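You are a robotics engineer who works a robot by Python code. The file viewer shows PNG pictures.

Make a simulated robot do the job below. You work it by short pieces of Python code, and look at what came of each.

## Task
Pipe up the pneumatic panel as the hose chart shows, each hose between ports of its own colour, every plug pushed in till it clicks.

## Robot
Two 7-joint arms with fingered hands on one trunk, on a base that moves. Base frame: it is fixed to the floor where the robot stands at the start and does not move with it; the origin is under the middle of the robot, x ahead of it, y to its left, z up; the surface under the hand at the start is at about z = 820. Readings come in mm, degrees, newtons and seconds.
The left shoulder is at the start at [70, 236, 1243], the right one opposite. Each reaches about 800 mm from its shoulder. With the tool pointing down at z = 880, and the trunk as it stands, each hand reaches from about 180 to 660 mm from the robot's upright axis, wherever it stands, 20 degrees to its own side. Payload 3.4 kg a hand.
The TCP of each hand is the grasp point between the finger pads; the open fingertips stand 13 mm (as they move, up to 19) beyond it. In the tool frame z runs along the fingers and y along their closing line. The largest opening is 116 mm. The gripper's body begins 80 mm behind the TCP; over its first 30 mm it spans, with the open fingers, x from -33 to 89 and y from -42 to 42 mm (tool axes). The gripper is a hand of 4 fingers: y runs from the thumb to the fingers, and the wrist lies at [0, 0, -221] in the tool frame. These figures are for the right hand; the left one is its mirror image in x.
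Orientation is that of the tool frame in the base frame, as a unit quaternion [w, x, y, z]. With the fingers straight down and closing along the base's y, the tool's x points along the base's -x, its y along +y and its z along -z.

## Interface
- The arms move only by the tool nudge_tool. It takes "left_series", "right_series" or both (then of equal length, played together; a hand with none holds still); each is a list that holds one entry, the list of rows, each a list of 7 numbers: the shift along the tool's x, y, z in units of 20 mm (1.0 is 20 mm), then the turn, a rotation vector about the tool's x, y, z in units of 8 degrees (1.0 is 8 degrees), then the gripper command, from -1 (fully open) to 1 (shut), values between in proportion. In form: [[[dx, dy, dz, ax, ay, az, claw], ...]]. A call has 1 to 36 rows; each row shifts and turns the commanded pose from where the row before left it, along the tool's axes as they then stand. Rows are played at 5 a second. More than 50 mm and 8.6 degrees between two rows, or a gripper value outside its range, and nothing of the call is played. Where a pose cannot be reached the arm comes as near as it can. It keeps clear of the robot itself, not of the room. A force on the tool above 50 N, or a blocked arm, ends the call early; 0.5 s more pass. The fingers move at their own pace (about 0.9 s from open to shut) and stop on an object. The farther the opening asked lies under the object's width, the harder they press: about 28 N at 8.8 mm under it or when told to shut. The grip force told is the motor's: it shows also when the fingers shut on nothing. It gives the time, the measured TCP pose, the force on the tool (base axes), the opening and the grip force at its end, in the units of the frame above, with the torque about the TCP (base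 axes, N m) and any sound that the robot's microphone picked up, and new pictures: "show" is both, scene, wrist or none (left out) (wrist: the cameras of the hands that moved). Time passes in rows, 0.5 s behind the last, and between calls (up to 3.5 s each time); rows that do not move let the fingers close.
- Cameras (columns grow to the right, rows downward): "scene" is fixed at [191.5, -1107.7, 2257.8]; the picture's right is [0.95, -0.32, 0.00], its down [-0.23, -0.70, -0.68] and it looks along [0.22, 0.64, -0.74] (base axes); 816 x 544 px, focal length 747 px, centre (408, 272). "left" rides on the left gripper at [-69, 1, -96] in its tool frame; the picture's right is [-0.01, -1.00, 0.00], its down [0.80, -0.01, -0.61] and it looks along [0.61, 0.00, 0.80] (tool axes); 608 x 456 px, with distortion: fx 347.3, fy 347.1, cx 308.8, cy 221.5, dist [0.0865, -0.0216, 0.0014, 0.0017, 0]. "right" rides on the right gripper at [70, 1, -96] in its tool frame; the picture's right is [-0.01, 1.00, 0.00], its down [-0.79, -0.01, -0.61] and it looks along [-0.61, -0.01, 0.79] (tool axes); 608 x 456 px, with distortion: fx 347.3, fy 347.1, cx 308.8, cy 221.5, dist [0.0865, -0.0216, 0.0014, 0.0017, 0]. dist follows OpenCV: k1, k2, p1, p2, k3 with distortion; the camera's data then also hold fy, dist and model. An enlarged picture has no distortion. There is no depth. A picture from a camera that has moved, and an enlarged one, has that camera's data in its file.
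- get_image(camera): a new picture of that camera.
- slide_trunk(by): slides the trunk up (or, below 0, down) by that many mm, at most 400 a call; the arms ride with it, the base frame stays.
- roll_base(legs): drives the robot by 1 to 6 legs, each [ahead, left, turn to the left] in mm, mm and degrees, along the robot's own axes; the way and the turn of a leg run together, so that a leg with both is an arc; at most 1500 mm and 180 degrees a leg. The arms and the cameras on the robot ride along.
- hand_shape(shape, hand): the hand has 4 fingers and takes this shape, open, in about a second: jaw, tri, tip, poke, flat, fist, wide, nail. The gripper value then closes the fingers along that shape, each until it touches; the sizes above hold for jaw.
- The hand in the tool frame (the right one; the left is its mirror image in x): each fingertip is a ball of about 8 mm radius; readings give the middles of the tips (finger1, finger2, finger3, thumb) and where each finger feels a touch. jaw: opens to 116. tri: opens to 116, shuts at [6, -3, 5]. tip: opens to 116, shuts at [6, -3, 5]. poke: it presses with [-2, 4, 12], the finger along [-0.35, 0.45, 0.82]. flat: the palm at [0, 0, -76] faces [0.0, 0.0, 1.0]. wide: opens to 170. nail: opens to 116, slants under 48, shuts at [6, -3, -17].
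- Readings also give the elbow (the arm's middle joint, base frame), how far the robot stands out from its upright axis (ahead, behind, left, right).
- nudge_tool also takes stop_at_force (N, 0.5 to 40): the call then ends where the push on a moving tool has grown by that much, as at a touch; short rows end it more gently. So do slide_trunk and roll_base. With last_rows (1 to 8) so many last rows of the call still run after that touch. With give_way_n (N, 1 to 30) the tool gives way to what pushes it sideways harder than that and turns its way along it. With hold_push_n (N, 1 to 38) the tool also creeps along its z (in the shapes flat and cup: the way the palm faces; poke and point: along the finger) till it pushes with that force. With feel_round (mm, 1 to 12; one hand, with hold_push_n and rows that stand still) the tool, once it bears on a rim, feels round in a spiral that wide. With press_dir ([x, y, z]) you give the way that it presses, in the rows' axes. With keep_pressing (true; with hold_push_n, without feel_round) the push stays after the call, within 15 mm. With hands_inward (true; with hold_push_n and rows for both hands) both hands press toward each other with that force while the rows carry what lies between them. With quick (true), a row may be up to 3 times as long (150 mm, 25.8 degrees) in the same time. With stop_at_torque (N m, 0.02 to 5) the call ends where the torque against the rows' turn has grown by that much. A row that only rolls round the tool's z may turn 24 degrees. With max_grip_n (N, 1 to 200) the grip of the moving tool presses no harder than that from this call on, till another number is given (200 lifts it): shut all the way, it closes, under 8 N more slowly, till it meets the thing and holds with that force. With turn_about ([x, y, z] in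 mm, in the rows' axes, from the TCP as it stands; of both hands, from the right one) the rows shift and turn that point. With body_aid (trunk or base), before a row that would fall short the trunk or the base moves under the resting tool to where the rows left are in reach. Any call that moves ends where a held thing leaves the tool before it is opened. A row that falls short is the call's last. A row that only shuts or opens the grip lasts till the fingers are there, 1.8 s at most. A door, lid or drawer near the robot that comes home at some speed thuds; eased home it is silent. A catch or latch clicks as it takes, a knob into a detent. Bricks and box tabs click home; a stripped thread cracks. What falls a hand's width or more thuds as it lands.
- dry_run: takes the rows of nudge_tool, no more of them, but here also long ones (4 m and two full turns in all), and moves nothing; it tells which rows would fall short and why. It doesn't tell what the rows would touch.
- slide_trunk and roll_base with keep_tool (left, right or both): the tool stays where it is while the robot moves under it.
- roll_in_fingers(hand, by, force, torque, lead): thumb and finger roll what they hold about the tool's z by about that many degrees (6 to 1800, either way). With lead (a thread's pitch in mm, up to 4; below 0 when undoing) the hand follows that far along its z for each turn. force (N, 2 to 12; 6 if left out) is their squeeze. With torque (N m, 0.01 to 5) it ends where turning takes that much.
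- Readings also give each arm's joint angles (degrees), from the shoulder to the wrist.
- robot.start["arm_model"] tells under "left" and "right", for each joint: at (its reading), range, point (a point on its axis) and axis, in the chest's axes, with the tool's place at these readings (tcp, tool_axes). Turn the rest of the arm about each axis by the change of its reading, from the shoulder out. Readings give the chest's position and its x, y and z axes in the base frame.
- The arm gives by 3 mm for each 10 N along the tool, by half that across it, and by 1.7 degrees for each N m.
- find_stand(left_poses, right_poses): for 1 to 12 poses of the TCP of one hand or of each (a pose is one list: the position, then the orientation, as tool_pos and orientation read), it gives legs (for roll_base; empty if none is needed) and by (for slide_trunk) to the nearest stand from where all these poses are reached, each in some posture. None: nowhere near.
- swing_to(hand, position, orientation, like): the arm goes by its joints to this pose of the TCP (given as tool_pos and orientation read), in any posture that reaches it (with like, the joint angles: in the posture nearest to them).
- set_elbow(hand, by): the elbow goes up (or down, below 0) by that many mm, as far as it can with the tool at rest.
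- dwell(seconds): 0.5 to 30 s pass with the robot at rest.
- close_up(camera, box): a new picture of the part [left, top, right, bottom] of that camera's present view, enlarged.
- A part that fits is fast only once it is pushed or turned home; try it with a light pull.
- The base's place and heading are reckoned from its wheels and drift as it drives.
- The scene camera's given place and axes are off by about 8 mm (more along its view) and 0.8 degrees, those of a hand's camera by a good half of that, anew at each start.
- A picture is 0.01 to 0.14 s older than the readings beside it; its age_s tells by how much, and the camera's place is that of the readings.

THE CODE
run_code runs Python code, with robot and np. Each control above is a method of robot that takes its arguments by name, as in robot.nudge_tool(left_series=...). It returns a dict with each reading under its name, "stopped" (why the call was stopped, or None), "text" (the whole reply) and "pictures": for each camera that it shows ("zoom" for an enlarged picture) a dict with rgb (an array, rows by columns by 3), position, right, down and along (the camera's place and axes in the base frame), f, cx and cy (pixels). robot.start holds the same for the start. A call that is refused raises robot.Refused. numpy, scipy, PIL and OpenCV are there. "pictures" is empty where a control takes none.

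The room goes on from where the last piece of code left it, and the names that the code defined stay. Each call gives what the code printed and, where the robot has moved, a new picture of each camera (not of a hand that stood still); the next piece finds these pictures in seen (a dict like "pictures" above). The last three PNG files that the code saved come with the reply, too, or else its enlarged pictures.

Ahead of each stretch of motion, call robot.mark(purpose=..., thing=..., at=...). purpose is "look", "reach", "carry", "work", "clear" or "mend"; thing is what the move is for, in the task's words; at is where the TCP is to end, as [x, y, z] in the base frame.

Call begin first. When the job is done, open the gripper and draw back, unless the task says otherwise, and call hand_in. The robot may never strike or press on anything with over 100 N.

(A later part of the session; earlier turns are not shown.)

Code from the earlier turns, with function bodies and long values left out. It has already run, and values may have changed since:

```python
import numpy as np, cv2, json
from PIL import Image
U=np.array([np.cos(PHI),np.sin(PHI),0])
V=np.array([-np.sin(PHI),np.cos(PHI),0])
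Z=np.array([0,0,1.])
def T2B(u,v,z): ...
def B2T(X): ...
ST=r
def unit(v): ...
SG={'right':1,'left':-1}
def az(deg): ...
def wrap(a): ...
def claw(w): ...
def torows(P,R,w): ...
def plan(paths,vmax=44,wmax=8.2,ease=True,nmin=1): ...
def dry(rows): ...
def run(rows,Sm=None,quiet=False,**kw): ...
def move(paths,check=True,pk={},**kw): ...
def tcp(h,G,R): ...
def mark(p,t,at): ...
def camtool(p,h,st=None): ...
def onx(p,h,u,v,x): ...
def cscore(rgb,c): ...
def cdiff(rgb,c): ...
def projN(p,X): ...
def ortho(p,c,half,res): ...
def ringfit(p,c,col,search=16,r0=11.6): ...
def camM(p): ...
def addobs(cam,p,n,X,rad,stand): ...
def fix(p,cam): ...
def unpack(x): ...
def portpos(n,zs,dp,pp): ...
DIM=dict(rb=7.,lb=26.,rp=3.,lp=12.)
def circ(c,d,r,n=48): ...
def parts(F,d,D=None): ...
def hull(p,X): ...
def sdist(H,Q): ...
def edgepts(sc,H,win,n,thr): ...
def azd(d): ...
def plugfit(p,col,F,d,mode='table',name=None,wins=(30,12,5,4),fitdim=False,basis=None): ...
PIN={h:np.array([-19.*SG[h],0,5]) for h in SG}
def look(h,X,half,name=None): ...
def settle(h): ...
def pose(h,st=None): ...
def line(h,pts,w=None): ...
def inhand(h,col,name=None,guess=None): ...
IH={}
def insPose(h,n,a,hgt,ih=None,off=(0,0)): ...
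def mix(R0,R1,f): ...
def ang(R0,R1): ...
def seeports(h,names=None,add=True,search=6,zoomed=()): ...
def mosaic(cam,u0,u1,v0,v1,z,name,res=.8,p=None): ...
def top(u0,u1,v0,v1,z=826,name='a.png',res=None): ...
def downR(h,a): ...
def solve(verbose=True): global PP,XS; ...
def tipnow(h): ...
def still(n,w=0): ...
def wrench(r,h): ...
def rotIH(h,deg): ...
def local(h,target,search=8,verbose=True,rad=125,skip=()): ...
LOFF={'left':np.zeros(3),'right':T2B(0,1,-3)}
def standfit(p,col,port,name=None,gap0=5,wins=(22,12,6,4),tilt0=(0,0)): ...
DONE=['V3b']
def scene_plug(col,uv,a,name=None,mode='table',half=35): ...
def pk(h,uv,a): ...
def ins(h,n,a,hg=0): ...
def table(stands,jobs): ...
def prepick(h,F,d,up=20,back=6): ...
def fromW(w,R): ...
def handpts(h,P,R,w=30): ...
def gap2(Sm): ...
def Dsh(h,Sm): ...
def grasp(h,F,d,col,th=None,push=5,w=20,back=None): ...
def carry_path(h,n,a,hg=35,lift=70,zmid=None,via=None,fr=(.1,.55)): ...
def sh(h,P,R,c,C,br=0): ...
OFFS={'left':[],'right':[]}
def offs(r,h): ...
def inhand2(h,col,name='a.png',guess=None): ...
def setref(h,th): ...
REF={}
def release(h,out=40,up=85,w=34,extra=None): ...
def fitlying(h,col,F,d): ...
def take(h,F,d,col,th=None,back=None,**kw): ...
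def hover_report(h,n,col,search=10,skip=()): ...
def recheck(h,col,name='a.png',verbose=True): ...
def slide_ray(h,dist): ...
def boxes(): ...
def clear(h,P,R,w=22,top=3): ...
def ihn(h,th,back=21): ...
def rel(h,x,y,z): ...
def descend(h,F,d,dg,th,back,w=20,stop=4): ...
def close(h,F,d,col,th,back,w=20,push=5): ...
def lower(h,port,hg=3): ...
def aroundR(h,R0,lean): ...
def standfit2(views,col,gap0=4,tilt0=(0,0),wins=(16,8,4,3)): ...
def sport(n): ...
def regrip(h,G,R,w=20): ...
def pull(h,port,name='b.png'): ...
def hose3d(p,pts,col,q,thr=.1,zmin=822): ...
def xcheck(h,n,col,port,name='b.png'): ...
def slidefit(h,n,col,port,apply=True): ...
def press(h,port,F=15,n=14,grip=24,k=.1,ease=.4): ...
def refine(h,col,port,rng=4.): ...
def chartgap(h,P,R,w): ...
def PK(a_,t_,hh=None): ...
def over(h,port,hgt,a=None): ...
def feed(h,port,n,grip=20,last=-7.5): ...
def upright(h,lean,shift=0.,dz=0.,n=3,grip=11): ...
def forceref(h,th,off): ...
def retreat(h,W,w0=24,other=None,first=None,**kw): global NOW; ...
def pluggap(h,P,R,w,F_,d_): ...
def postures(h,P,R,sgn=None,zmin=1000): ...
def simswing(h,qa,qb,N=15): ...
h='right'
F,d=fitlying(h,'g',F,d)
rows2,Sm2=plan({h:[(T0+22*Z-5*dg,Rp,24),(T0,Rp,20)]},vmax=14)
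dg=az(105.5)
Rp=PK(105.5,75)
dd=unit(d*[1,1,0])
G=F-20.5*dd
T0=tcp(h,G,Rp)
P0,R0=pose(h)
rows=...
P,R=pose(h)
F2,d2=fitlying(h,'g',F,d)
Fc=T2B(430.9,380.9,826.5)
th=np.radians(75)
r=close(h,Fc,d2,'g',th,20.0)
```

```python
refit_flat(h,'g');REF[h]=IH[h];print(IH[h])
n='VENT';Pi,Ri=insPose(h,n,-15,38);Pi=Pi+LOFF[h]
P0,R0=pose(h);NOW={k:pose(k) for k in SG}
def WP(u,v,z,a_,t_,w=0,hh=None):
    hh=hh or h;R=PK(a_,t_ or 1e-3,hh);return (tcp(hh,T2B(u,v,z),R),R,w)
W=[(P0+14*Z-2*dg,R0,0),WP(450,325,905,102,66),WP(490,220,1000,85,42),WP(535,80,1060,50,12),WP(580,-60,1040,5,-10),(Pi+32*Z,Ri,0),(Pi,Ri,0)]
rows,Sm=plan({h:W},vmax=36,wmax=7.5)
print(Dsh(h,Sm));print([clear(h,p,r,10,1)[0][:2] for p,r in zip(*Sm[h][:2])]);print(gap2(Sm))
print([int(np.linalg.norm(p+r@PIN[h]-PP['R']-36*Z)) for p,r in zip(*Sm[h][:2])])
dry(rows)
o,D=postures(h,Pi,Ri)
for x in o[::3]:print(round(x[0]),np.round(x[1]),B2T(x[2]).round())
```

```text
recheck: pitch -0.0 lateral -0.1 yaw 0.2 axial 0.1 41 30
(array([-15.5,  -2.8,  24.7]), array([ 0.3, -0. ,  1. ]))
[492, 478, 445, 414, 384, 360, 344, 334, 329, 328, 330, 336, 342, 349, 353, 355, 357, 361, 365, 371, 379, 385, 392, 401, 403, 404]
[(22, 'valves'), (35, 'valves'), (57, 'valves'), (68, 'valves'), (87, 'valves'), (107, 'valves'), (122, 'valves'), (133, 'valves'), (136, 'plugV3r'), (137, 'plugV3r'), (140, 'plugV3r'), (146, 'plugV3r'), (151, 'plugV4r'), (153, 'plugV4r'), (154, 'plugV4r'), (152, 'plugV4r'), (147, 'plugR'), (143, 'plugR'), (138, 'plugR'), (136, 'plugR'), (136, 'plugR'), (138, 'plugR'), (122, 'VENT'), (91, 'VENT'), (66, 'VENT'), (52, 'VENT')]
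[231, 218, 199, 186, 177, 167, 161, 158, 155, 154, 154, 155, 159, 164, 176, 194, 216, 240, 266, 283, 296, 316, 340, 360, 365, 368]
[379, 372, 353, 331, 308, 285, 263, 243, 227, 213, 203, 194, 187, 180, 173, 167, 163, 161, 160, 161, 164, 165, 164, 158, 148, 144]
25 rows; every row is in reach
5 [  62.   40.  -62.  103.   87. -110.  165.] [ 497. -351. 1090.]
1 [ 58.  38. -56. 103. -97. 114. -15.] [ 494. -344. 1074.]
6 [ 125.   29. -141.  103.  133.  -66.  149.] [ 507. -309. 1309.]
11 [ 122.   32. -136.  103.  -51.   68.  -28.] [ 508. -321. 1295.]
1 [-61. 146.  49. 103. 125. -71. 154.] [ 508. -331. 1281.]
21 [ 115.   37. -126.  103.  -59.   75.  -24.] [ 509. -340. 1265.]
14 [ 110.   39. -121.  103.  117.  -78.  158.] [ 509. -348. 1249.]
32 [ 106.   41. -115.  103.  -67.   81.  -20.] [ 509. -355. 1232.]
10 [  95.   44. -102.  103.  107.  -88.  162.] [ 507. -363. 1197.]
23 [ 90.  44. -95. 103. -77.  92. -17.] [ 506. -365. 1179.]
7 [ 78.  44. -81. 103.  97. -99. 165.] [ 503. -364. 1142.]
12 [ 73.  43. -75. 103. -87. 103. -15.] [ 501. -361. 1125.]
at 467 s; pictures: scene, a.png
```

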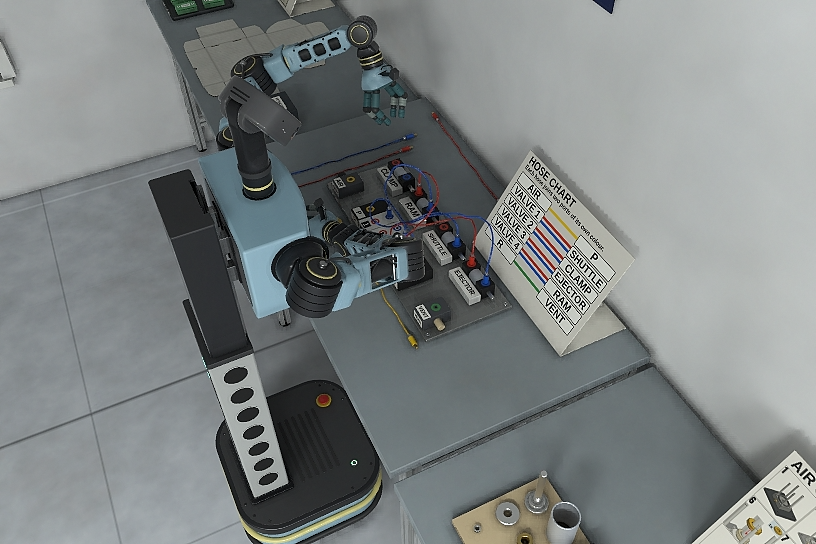

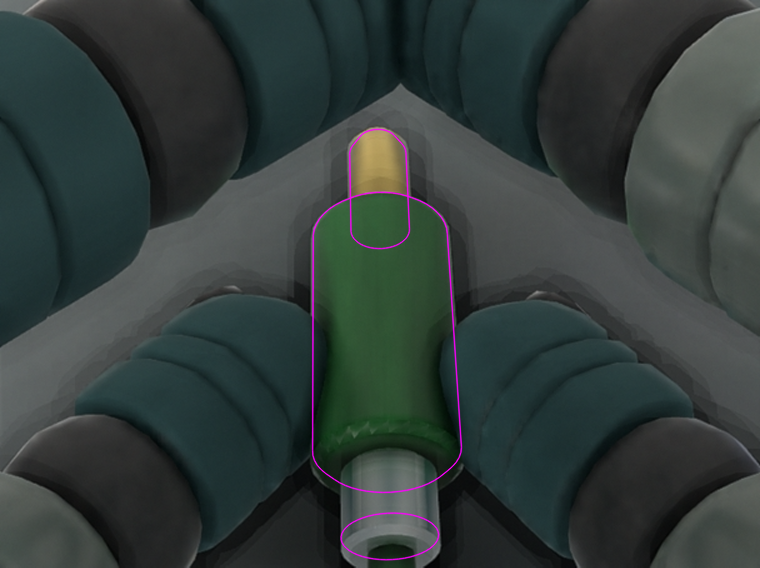

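```python
mark('carry','green hose plug to port VENT',Pi)
r=run(rows,Sm);print(B2T(np.array(ST['right_elbow'])));offs(r,h)
port=hover_report(h,n,'g')
```

```text
t 472.4 stopped: None
  right T [ 624.3 -116.1  938.5] F [-0.2, 0.2, -0.8] M [-0.04, 0.01, 0.03] w 1.9 g 11.6 q [87.3, 45.3, -93.0, 104.4, 101.6, -92.7, 163.4]
  * right_touch : [None, [-19.5, 4.9, 3.8], [-17.8, -8.2, 5.2], None]
  * right joints allow a turn about the tool's z of : [10.0, -330.0]
  err right [ 2.2 -0.4 -0.4] 0.4
[ 504.1 -368.4 1176.6]
  touch offset 0.4 -> axis offset 0.8 (toward camera +), z 4.5, sep 11.3
  recheck: pitch -2.2 lateral 0.4 yaw 1.6 axial 0.1 63 31
  local shift [ 4.3  0.3 -3. ] rot [0. 0. 0.] [('VENT', 43, 0.1, 11.5)]
  port - tip [  2.5   1.6 -39.9] dir [  3.5  -3.8 -99.9]
at 472 s; pictures: scene, right, a.png
```

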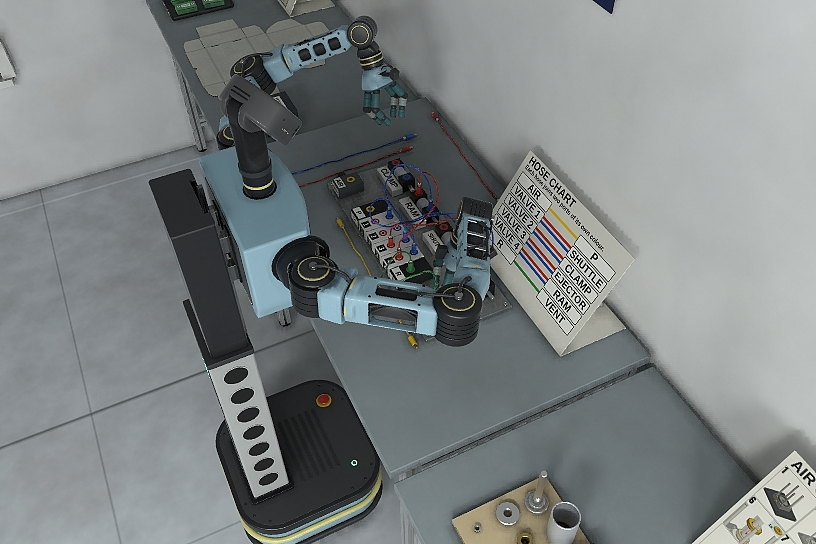

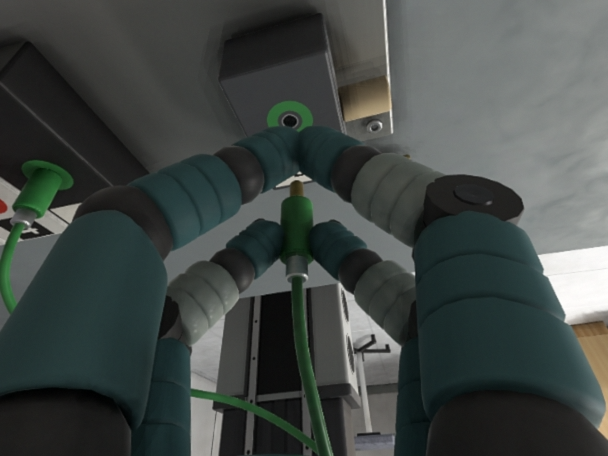

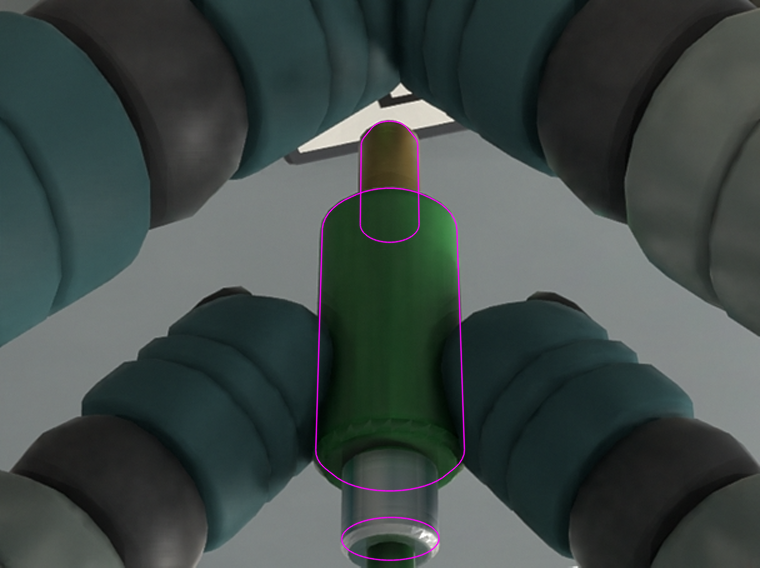

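```python
slide_ray(h,-3)
r=lower(h,port,5);offs(r,h)
port2=refine(h,'g',port)
q=look('left',PP[n]+15*Z,30,'b.png')
q=look(h,port+10*Z,22);im=cv2.resize(q['rgb'],None,fx=1.25,fy=1.25,interpolation=cv2.INTER_CUBIC);tip,d_=tipnow(h);B,Pn=parts(tip-DIM['lp']*d_,d_)
for H in(hull(q,B),hull(q,Pn),hull(q,circ(port,Z,11.4)),hull(q,circ(port,Z,3.2))):cv2.polylines(im,[np.round((H+.5)*1.25*16-8).astype(np.int32)],True,(255,0,255),1,cv2.LINE_AA,4)
Image.fromarray(im).save('a.png')
```

```text
err right [ 0.4  0.  -1.3] 0.2
  port - tip [-0.4 -0.1 -3.7] [0.5, 0.2, 0.1]
  touch offset -0.1 -> axis offset -0.2 (toward camera +), z 4.0, sep 11.3
  ring shift u -0.7 v -0.8, area 52 mm2, spread u 1.1 v 1.2
at 473 s; pictures: scene, right, b.png, a.png
```

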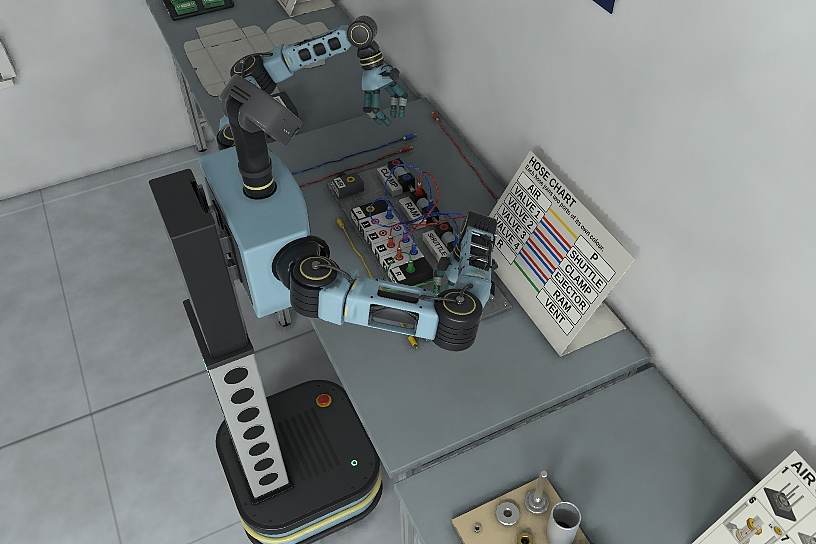

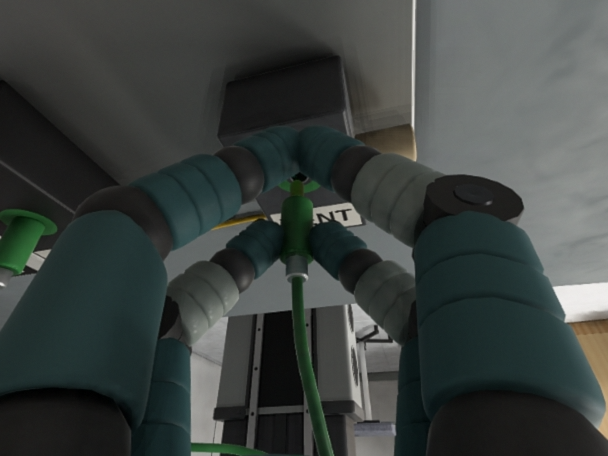

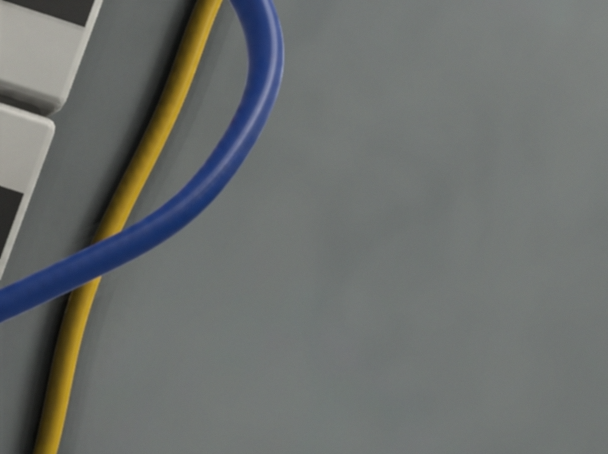

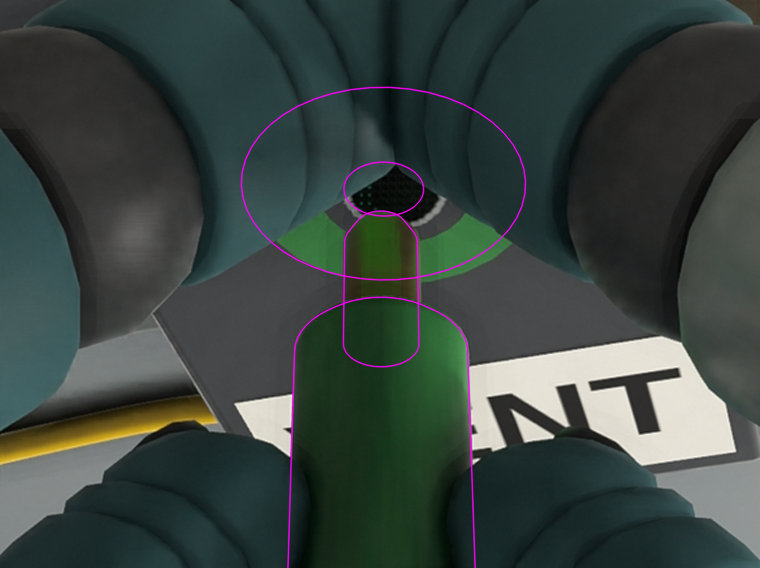

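```python
port=port2
r,e=feed(h,port,n,grip=20,last=-7.5)
print('lean',np.degrees(np.arccos(-pose(h)[1][2,2])))
```

```text
t 475.4 stopped: None
  right T [ 624.9 -114.6  889.7] F [-0.3, 0.3, 3.3] M [0.03, 0.09, -0.01] w 2.2 g 19.7 q [81.6, 44.3, -94.6, 100.6, 98.9, -88.0, 159.6]
  * right_touch : [None, [-18.6, 5.4, 3.6], [-18.2, -7.8, 4.8], None]
  * right joints allow a turn about the tool's z of : [10.0, -330.0]
  touch offset 0.6 -> axis offset 1.5 (toward camera +), z 4.2, sep 10.8
  tip - port [-0.3  0.2 -5.3]
lean 18.16941885934292
at 475 s; pictures: scene, right, a.png
```

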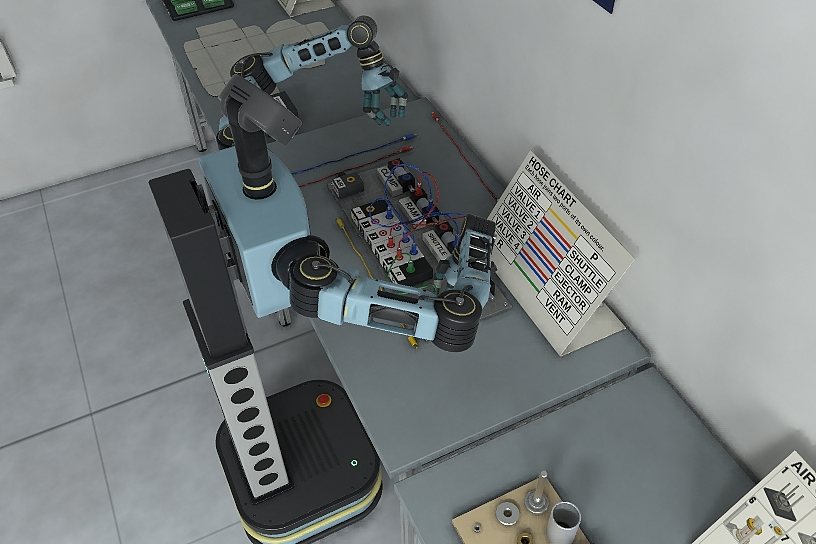

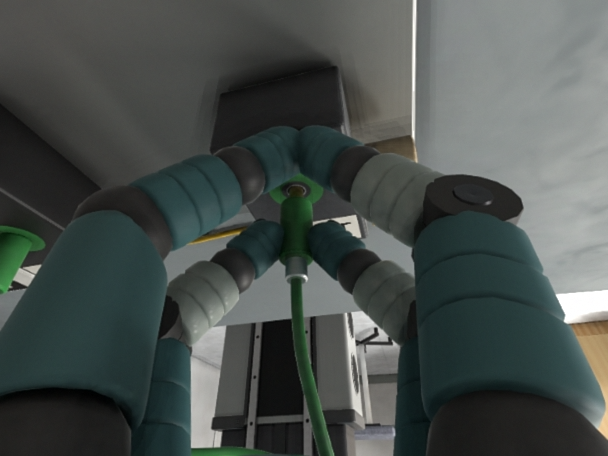

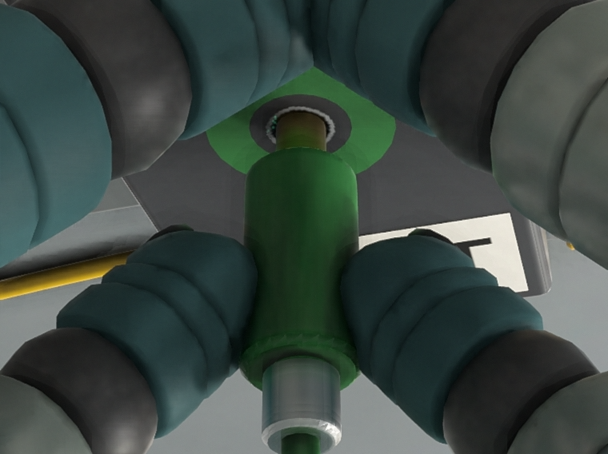

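```python
r=press(h,port,F=19,grip=28,k=0,n=12);print(r.get('heard'))
```

```text
t 478.0 stopped: None
  right T [ 626.1 -114.1  881.5] F [1.6, -0.8, 19.1] M [-0.02, 0.05, -0.07] w 3.1 g 27.8 q [80.5, 44.0, -94.8, 99.6, 98.3, -87.2, 159.0]
  * left_mean force : [-0.02, 0.05, 0.04]
  * right_mean force : [0.63, 0.18, 12.41]
  * right_touch : [None, [-19.0, 5.3, 4.3], [-19.4, -8.1, 5.2], None]
  * right joints allow a turn about the tool's z of : [10.0, -330.0]
  * heard : snap
  touch offset -0.2 -> axis offset -0.5 (toward camera +), z 4.8, sep 10.8
  tip - port [  0.2   0.7 -13. ]
snap
at 478 s; pictures: scene, right, a.png
```

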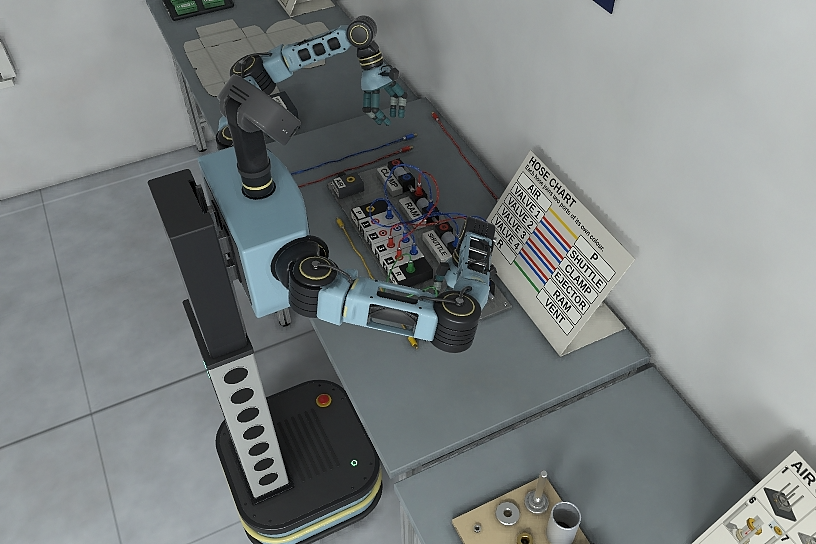

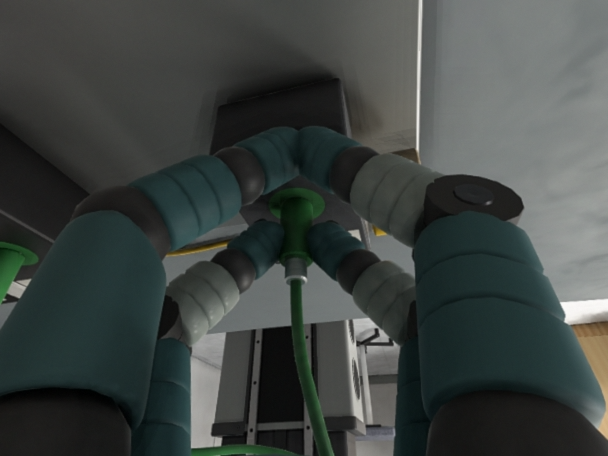

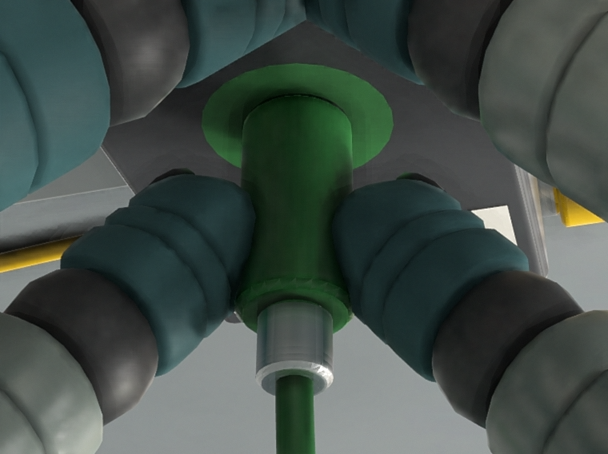

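```python
def pull2(h,port,extra=3.,name='b.png',k=.28):
    P,R=pose(h);Fz=ST[h+'_ft_force'][2];Fl=np.array(ST[h+'_ft_force'])*[1,1,0]
    up=R.T@(Z*k*(Fz+extra)+np.clip(Fl*.15,-.8,.8))/20
    r=run({h:[[*map(float,up*.6),0,0,0,1.],[*map(float,up*.4),0,0,0,1.]]+still(2)},max_grip_n=20,quiet=True)
    e=tipnow(h)[0]-port;print('  pull:',r[h+'_mean force'],r[h+'_ft_force'],r.get('heard'),'tip - port',B2T(e));look(h,port+15*Z,26,name);return r
r=pull2(h,port)
```

```text
pull: [0.78, -0.89, 4.75] [1.4, 0.4, 4.4] None tip - port [  0.3   0.9 -12.7]
at 479 s; pictures: scene, b.png
```

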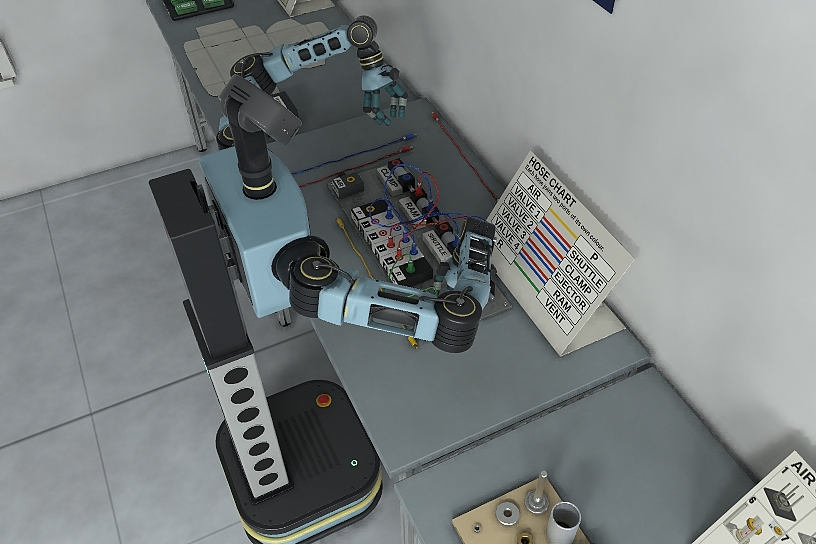

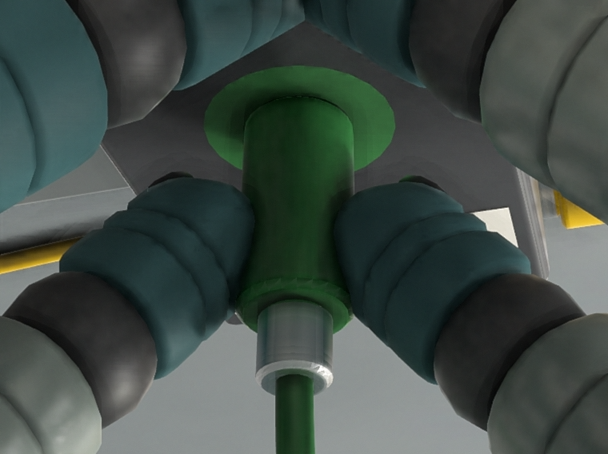

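```python
r=pull(h,port)
```

```text
pull: [-0.9, 0.7, -3.28] [0.8, 0.0, -4.3] None tip - port [ -0.5   0.3 -12.1]
at 481 s; pictures: scene, b.png
```

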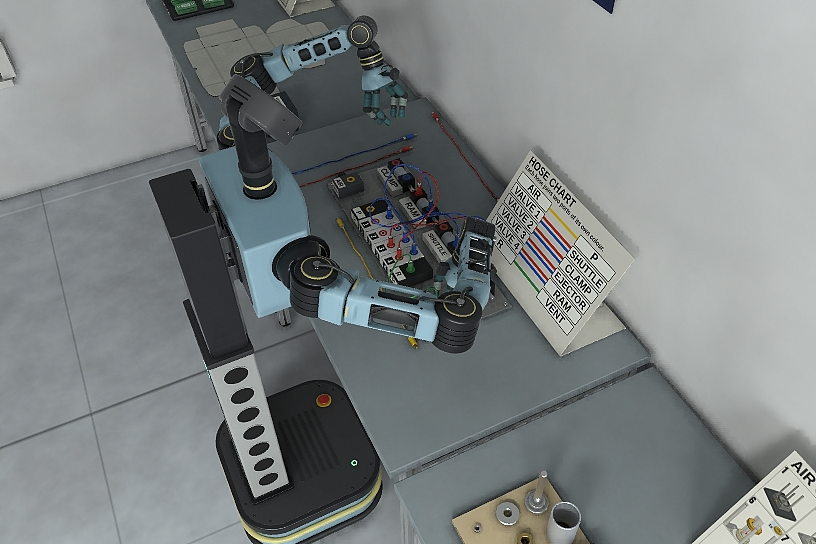

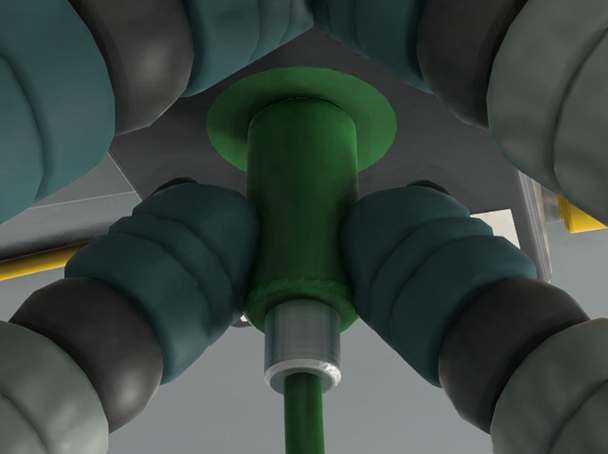

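```python
DONE.append('VENT')
P0,R0=pose(h)
W=[WP(655,-105,1040,5,-10,32),WP(620,-60,1110,65,-8,30),WP(590,10,1120,125,-8,28),WP(590,70,1095,178,-8,26)]
rows,Sm=retreat(h,W,vmax=40,wmax=8.2)
dry(rows)
print([B2T(p).round().tolist() for p in Sm[h][0]])
```

```text
right D 385 439 clear [(72, 'plugVENT'), (107, 'plugEJb')]
gap 183
28 rows; every row is in reach
[[626.0, -114.0, 883.0], [635.0, -116.0, 903.0], [652.0, -121.0, 939.0], [662.0, -118.0, 977.0], [671.0, -111.0, 1015.0], [674.0, -103.0, 1043.0], [673.0, -95.0, 1059.0], [668.0, -87.0, 1073.0], [662.0, -79.0, 1084.0], [654.0, -71.0, 1094.0], [646.0, -62.0, 1102.0], [638.0, -53.0, 1108.0], [630.0, -45.0, 1112.0], [623.0, -36.0, 1114.0], [615.0, -26.0, 1116.0], [607.0, -17.0, 1118.0], [599.0, -7.0, 1120.0], [592.0, 3.0, 1121.0], [585.0, 12.0, 1122.0], [581.0, 21.0, 1122.0], [578.0, 29.0, 1122.0], [576.0, 36.0, 1121.0], [574.0, 44.0, 1118.0], [573.0, 51.0, 1114.0], [572.0, 57.0, 1110.0], [571.0, 64.0, 1104.0], [571.0, 68.0, 1100.0], [571.0, 71.0, 1097.0]]
at 481 s; pictures: scene
```

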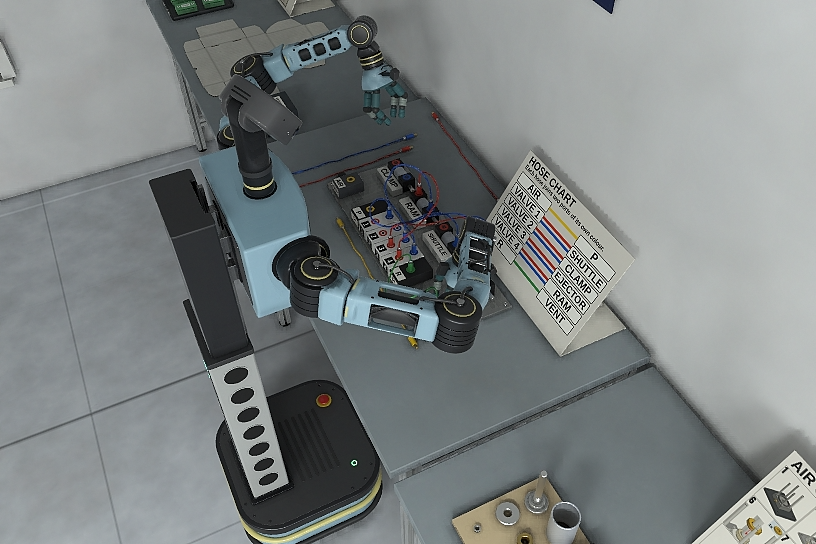

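```python
mark('clear','green hose plug in port VENT',Sm[h][0][-1])
r=run(rows,Sm);print(B2T(np.array(ST['right_elbow'])))
q=look('scene',T2B(600,0,930),170,'a.png')
```

```text
t 487.6 stopped: None
  right T [ 571.3   71.2 1099.3] F [-0.8, 0.0, 0.1] M [-0.02, -0.02, 0.04] w 26.7 g 0.1 q [108.0, 13.7, -81.2, 108.6, 102.9, -97.8, 8.7]
  * right joints allow a turn about the tool's z of : [200.0, -180.0]
  err right [ 0.7 -1.4  1. ] 0.6
[ 551.5 -233.  1276.5]
at 488 s; pictures: scene, right, a.png
```

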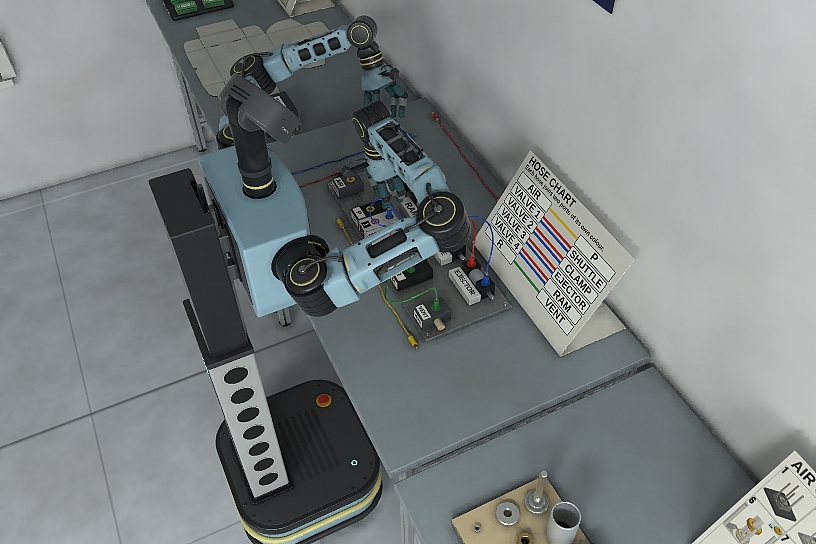

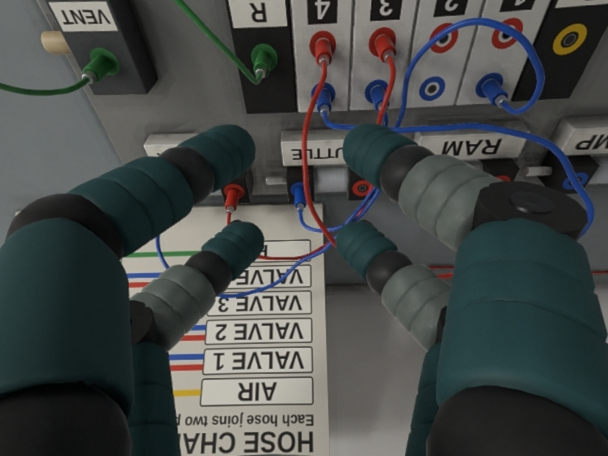

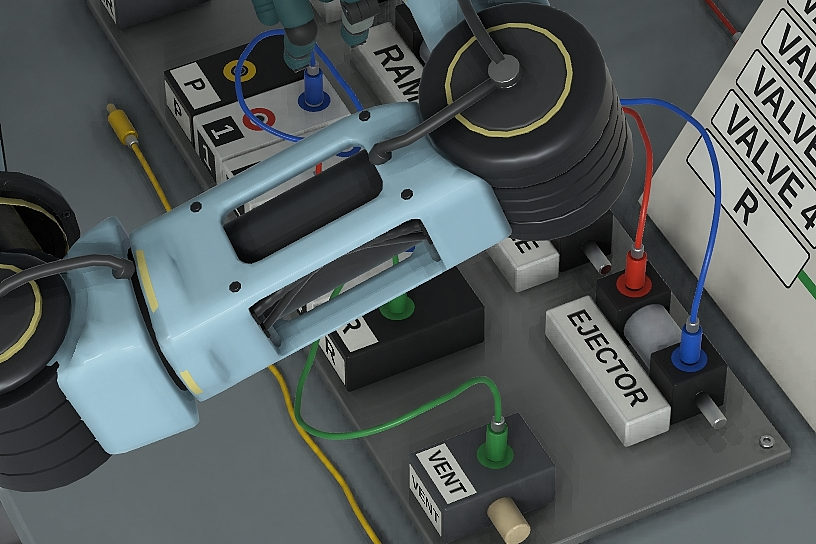

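```python
n='V4r';Rg=PK(180,-10);G=PP[n]+22.5*Z+T2B(-1.5,.7,-.6)-T2B(0,0,0)
a_=az(180)
W=[(tcp(h,G+36*a_+130*Z,Rg),Rg,26),(tcp(h,G+26*a_+60*Z,Rg),Rg,25),(tcp(h,G+17*a_+22*Z,Rg),Rg,24)]
rows,Sm=plan({h:W},vmax=36)
print([clear(h,p,r,24,1)[0][:2] for p,r in zip(*Sm[h][:2])])
if dry(rows):
    mark('reach','red plug in valve 4 (2 mm proud)',tcp(h,G,Rg))
    r=run(rows,Sm)
    port=local(h,n,search=10,skip=tuple(DONE));print(B2T(port) if port is not None else None)
    q=look(h,PP[n]+15*Z,30,'a.png')
```

```text
[(181, 'plugV4r'), (168, 'plugV4r'), (140, 'plugV4r'), (109, 'plugV4r'), (76, 'plugV4r'), (43, 'plugV4r'), (20, 'plugV4r'), (11, 'plugV4r')]
7 rows; every row is in reach
t 489.5 stopped: None
  right T [559.2  84.8 916.1] F [-0.4, 0.3, -0.1] M [-0.02, 0.03, -0.01] w 24.6 g 0.1 q [94.0, 9.8, -102.4, 114.9, 78.4, -80.0, 16.6]
  * right joints allow a turn about the tool's z of : [160.0, -190.0]
  err right [0.3 1.1 0.4] 0.4
  no ring seen
None
at 490 s; pictures: scene, right, a.png
```

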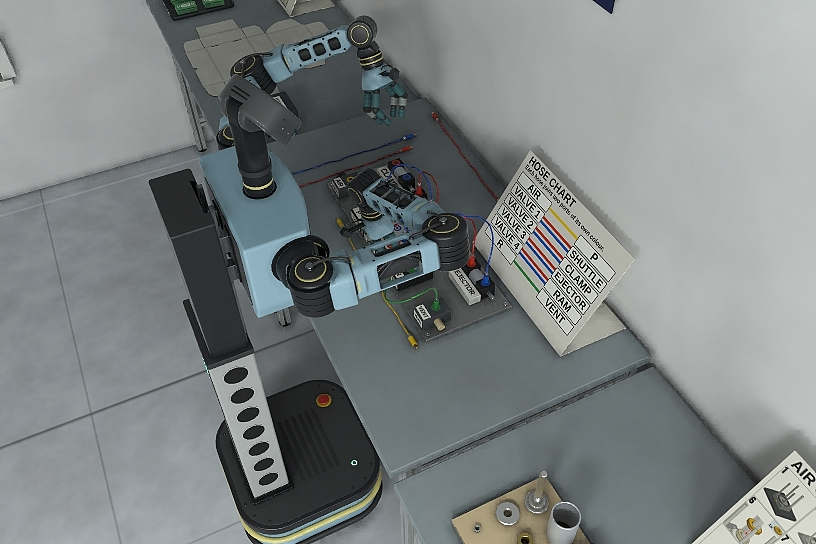

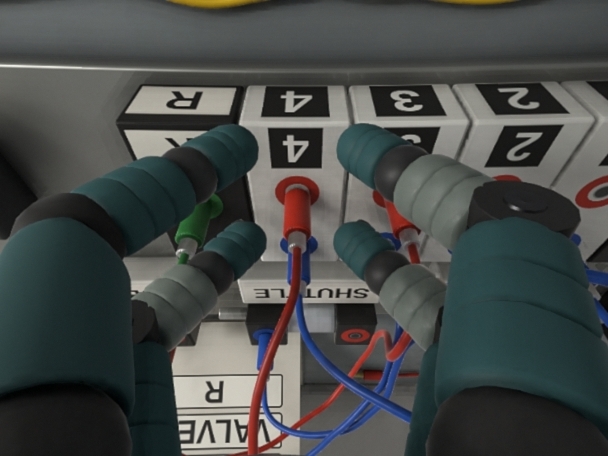

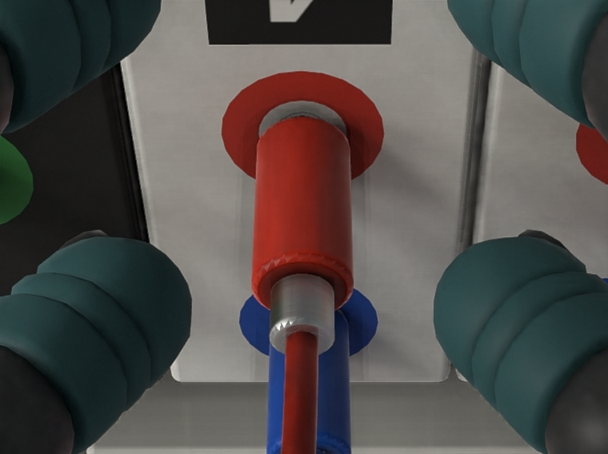

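```python
q=look(h,PP[n]+12*Z,28)
f=ringfit(q,PP[n]+T2B(-1.5,.7,-.6)-T2B(0,0,0),'r',8,r0=11.4);print(B2T(f[0]),f[1:])
o=q['position'];port=o+(f[0]-o)*11.4/f[1];print('by size',B2T(port),'nominal',B2T(PP[n]))
port=f[0]*.5+port*.5
Fs,ds=standfit2([(q,port,'a.png')],'r',gap0=2.4)
P,R=pose(h);print('pinch now',B2T(P+R@PIN[h]),ST['right_fingertips'])
```

```text
[595.9  81.4 868.3] (np.float64(11.217409971948252), 47)
by size [597.8  81.3 866.2] nominal [598.7  81.7 868.9]
  stands: gap -0.2 lean u 3.0 v 0.1 deg [2.2 0. ] [101]
pinch now [580.4  83.6 913.2] [[18.8, 20.2, 5.1], [-18.9, 19.5, 4.5], [-19.8, -20.8, 3.9], [18.6, -20.0, 5.1]]
at 490 s; pictures: a.png
```

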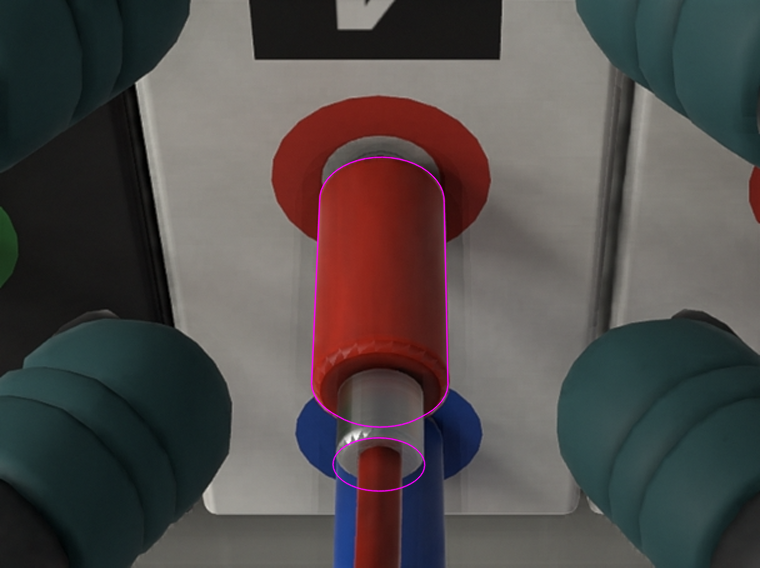

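```python
port=T2B(596.8,81.4,867.5);G=port+22.5*Z+.7*U
r,o=regrip(h,G,Rg,20);q=look(h,port+15*Z,26,'a.png')
```

```text
pinch err [1.1 1.  1.5]
t 492.5 stopped: None
  right T [578.   81.2 891.3] F [-0.6, -1.4, -0.6] M [-0.02, 0.02, -0.02] w 3.9 g 12.6 q [91.7, 10.0, -105.0, 111.5, 75.7, -77.9, 14.2]
  * left_mean force : [0.05, 0.04, 0.17]
  * right_mean force : [-0.1, -0.35, -0.25]
  * right_touch : [None, [-19.8, 8.0, 3.9], [-20.2, -4.9, 4.5], None]
  * right joints allow a turn about the tool's z of : [180.0, -180.0]
  touch offset -1.0 -> axis offset -2.4 (toward camera +), z 4.2, sep 11.0
at 493 s; pictures: scene, right, a.png
```

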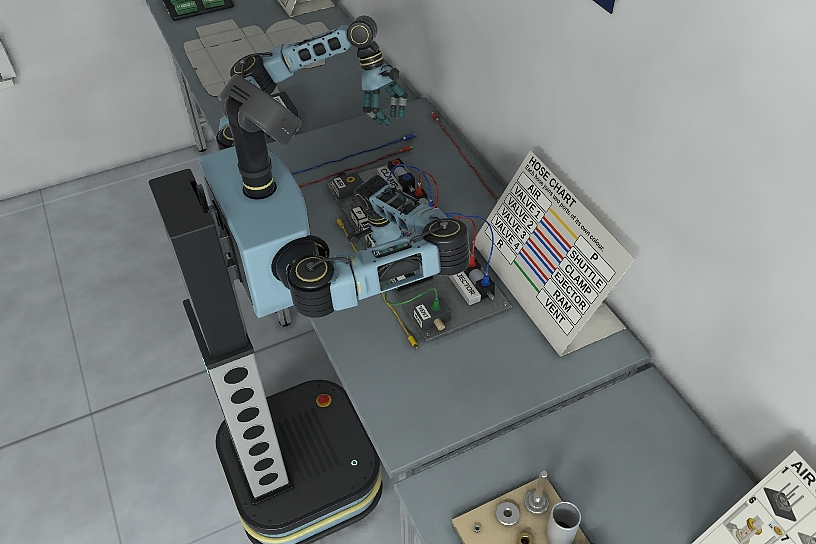

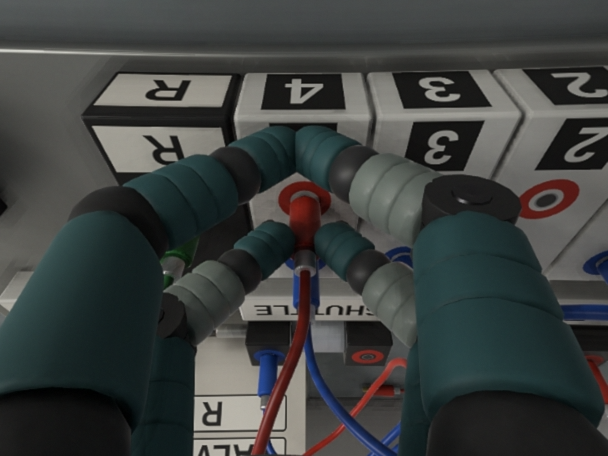

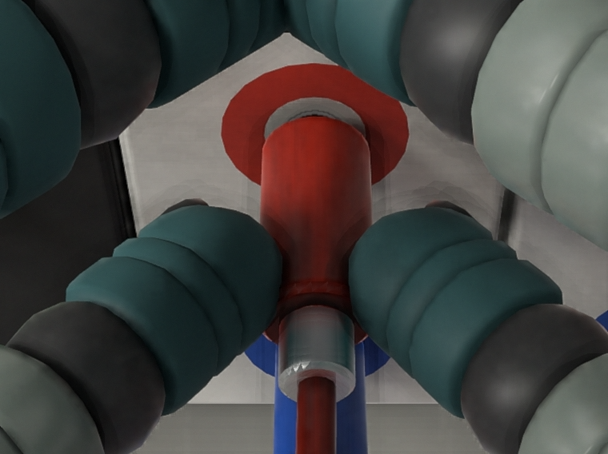

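```python
P,R=pose(h);sft=R.T@(2.6*U+.8*V*0)/20
OFFS[h]=[]
r=run({h:still(1,17)+[[*map(float,sft),0,0,0,claw(17)]]+still(1,17)+still(2)},max_grip_n=12);offs(r,h)
P,R=pose(h);print(B2T(P+R@PIN[h]));q=look(h,port+15*Z,26,'a.png')
```

```text
t 495.3 stopped: None
  right T [580.5  81.1 891.1] F [-0.3, -1.0, -1.8] M [0.04, 0.01, -0.02] w 4.2 g 12.0 q [91.6, 10.1, -105.0, 111.0, 75.7, -77.8, 13.6]
  * left_mean force : [-0.23, -0.04, 0.01]
  * right_mean force : [0.12, 0.02, -0.09]
  * right_touch : [None, [-19.7, 7.7, 3.5], [-19.3, -5.2, 3.9], None]
  * right joints allow a turn about the tool's z of : [180.0, -180.0]
  touch offset -0.5 -> axis offset -1.1 (toward camera +), z 3.7, sep 12.0
[599.2  80.3 888.4]
at 495 s; pictures: scene, right, a.png
```

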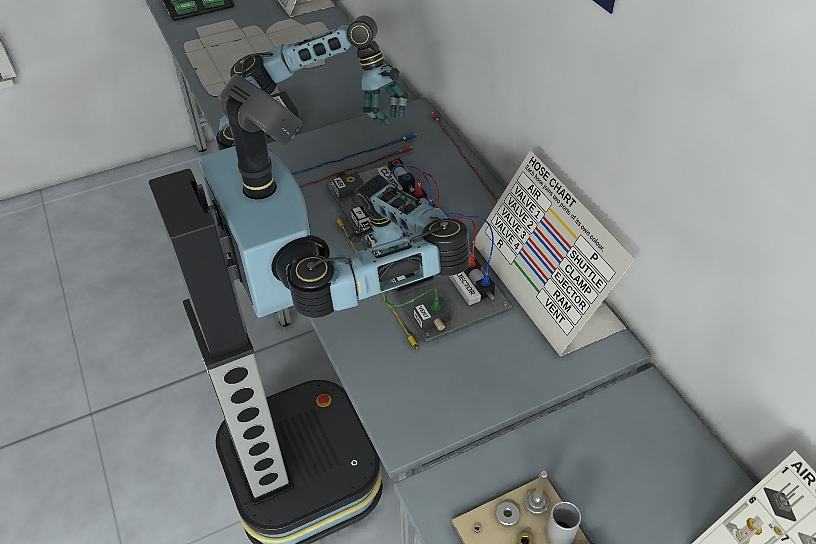

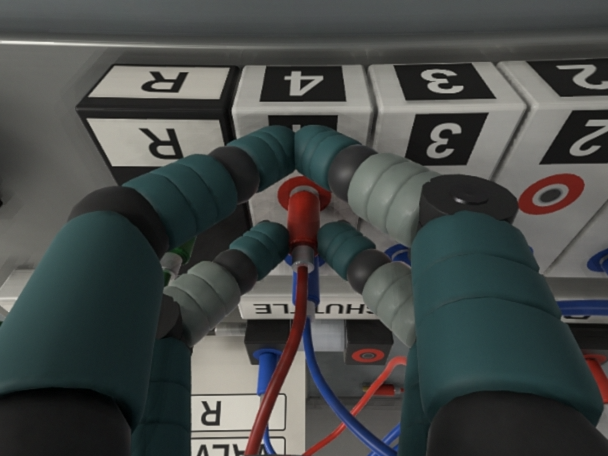

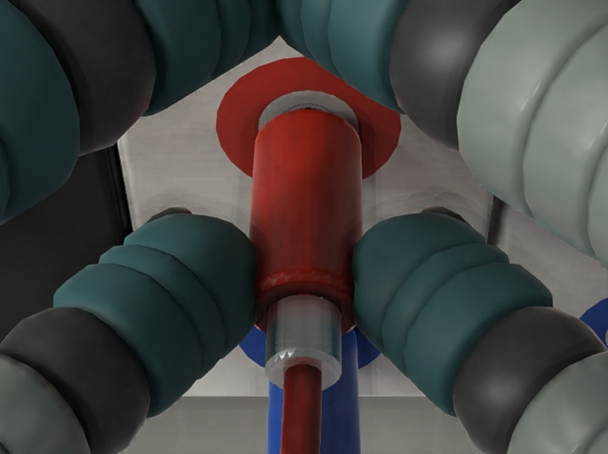

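```python
P,R=pose(h);dt=R.T@(-Z);IH[h]=REF[h]=(PIN[h]+18.5*dt,dt)
mark('work','red plug in valve 4: press home',P-2.5*Z)
z0=(P+R@PIN[h])[2]
r=press(h,port,F=22,grip=28,k=0,n=12);print(r.get('heard'));P,R=pose(h);print('sank',z0-(P+R@PIN[h])[2])
```

```text
t 497.9 stopped: None
  right T [578.5  80.5 885.8] F [-0.8, -3.1, 21.9] M [0.06, -0.41, -0.05] w 5.2 g 27.8 q [91.0, 9.7, -105.8, 110.8, 74.0, -77.4, 14.5]
  * left_mean force : [0.11, 0.15, -0.07]
  * right_mean force : [-0.72, -2.25, 17.07]
  * right_touch : [None, [-19.3, 6.5, 2.3], [-19.0, -5.3, 4.3], None]
  * right joints allow a turn about the tool's z of : [190.0, -180.0]
  touch offset -0.1 -> axis offset -0.3 (toward camera +), z 3.3, sep 11.3
  tip - port [  3.5  -1.8 -13.5]
None
sank 3.7278258457298534
at 498 s; pictures: scene, right, a.png
```

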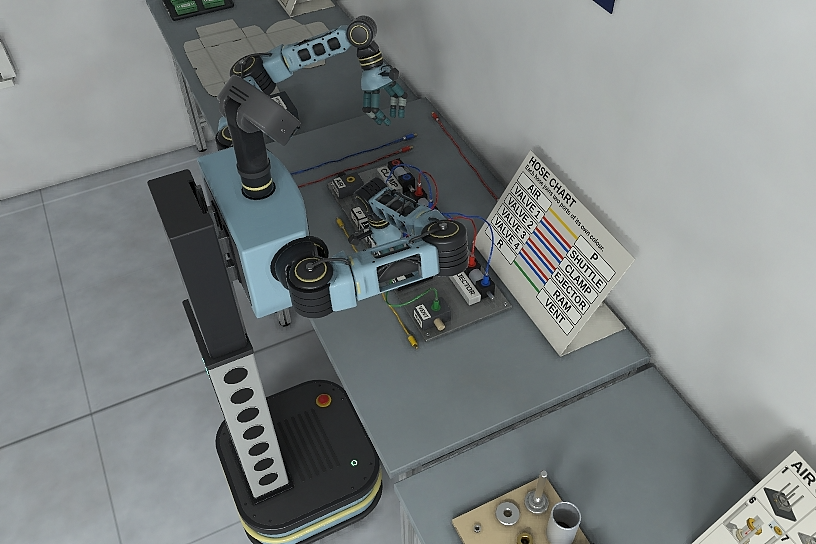

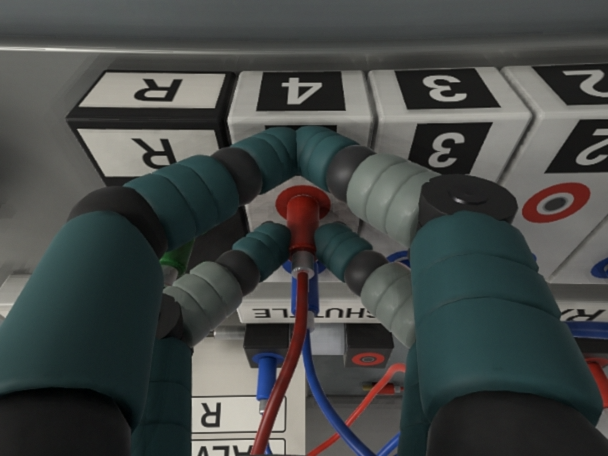

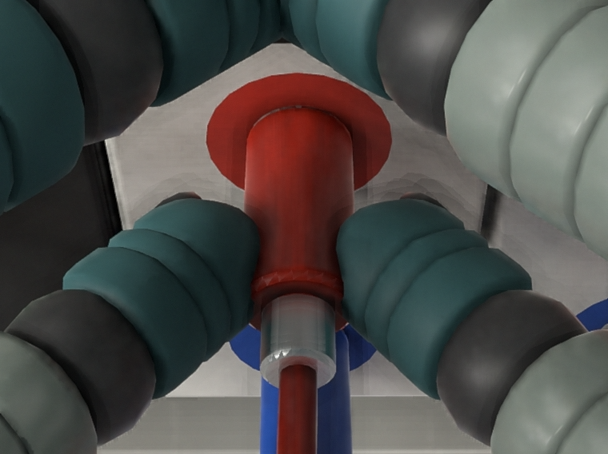

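```python
def easeoff(h,left=2.,k=.36):
    P,R=pose(h);Fz=ST[h+'_ft_force'][2];Fl=np.array(ST[h+'_ft_force'])*[1,1,0]
    up=R.T@(Z*k*(Fz-left)+np.clip(Fl*.2,-.8,.8))/20
    r=run({h:[[*map(float,up*.6),0,0,0,1.],[*map(float,up*.4),0,0,0,1.]]},max_grip_n=20,quiet=True);print('  eased',r[h+'_ft_force']);return r
r=easeoff(h)
look(h,port+15*Z,26,'a.png')
W=[WP(560,78,1010,178,-8,30),WP(560,30,1105,165,-8,28),WP(590,-170,1120,135,-4,28),WP(625,-385,1085,110,-4,28)]
rows,Sm=retreat(h,W,w0=22,vmax=44,wmax=8.2)
dry(rows)
```

```text
eased [-2.6, -0.6, 5.6]
right D 317 379 clear [(77, 'plugV4r'), (117, 'plugV4r')]
gap 202
18 rows; every row is in reach
at 499 s; pictures: scene, a.png
```

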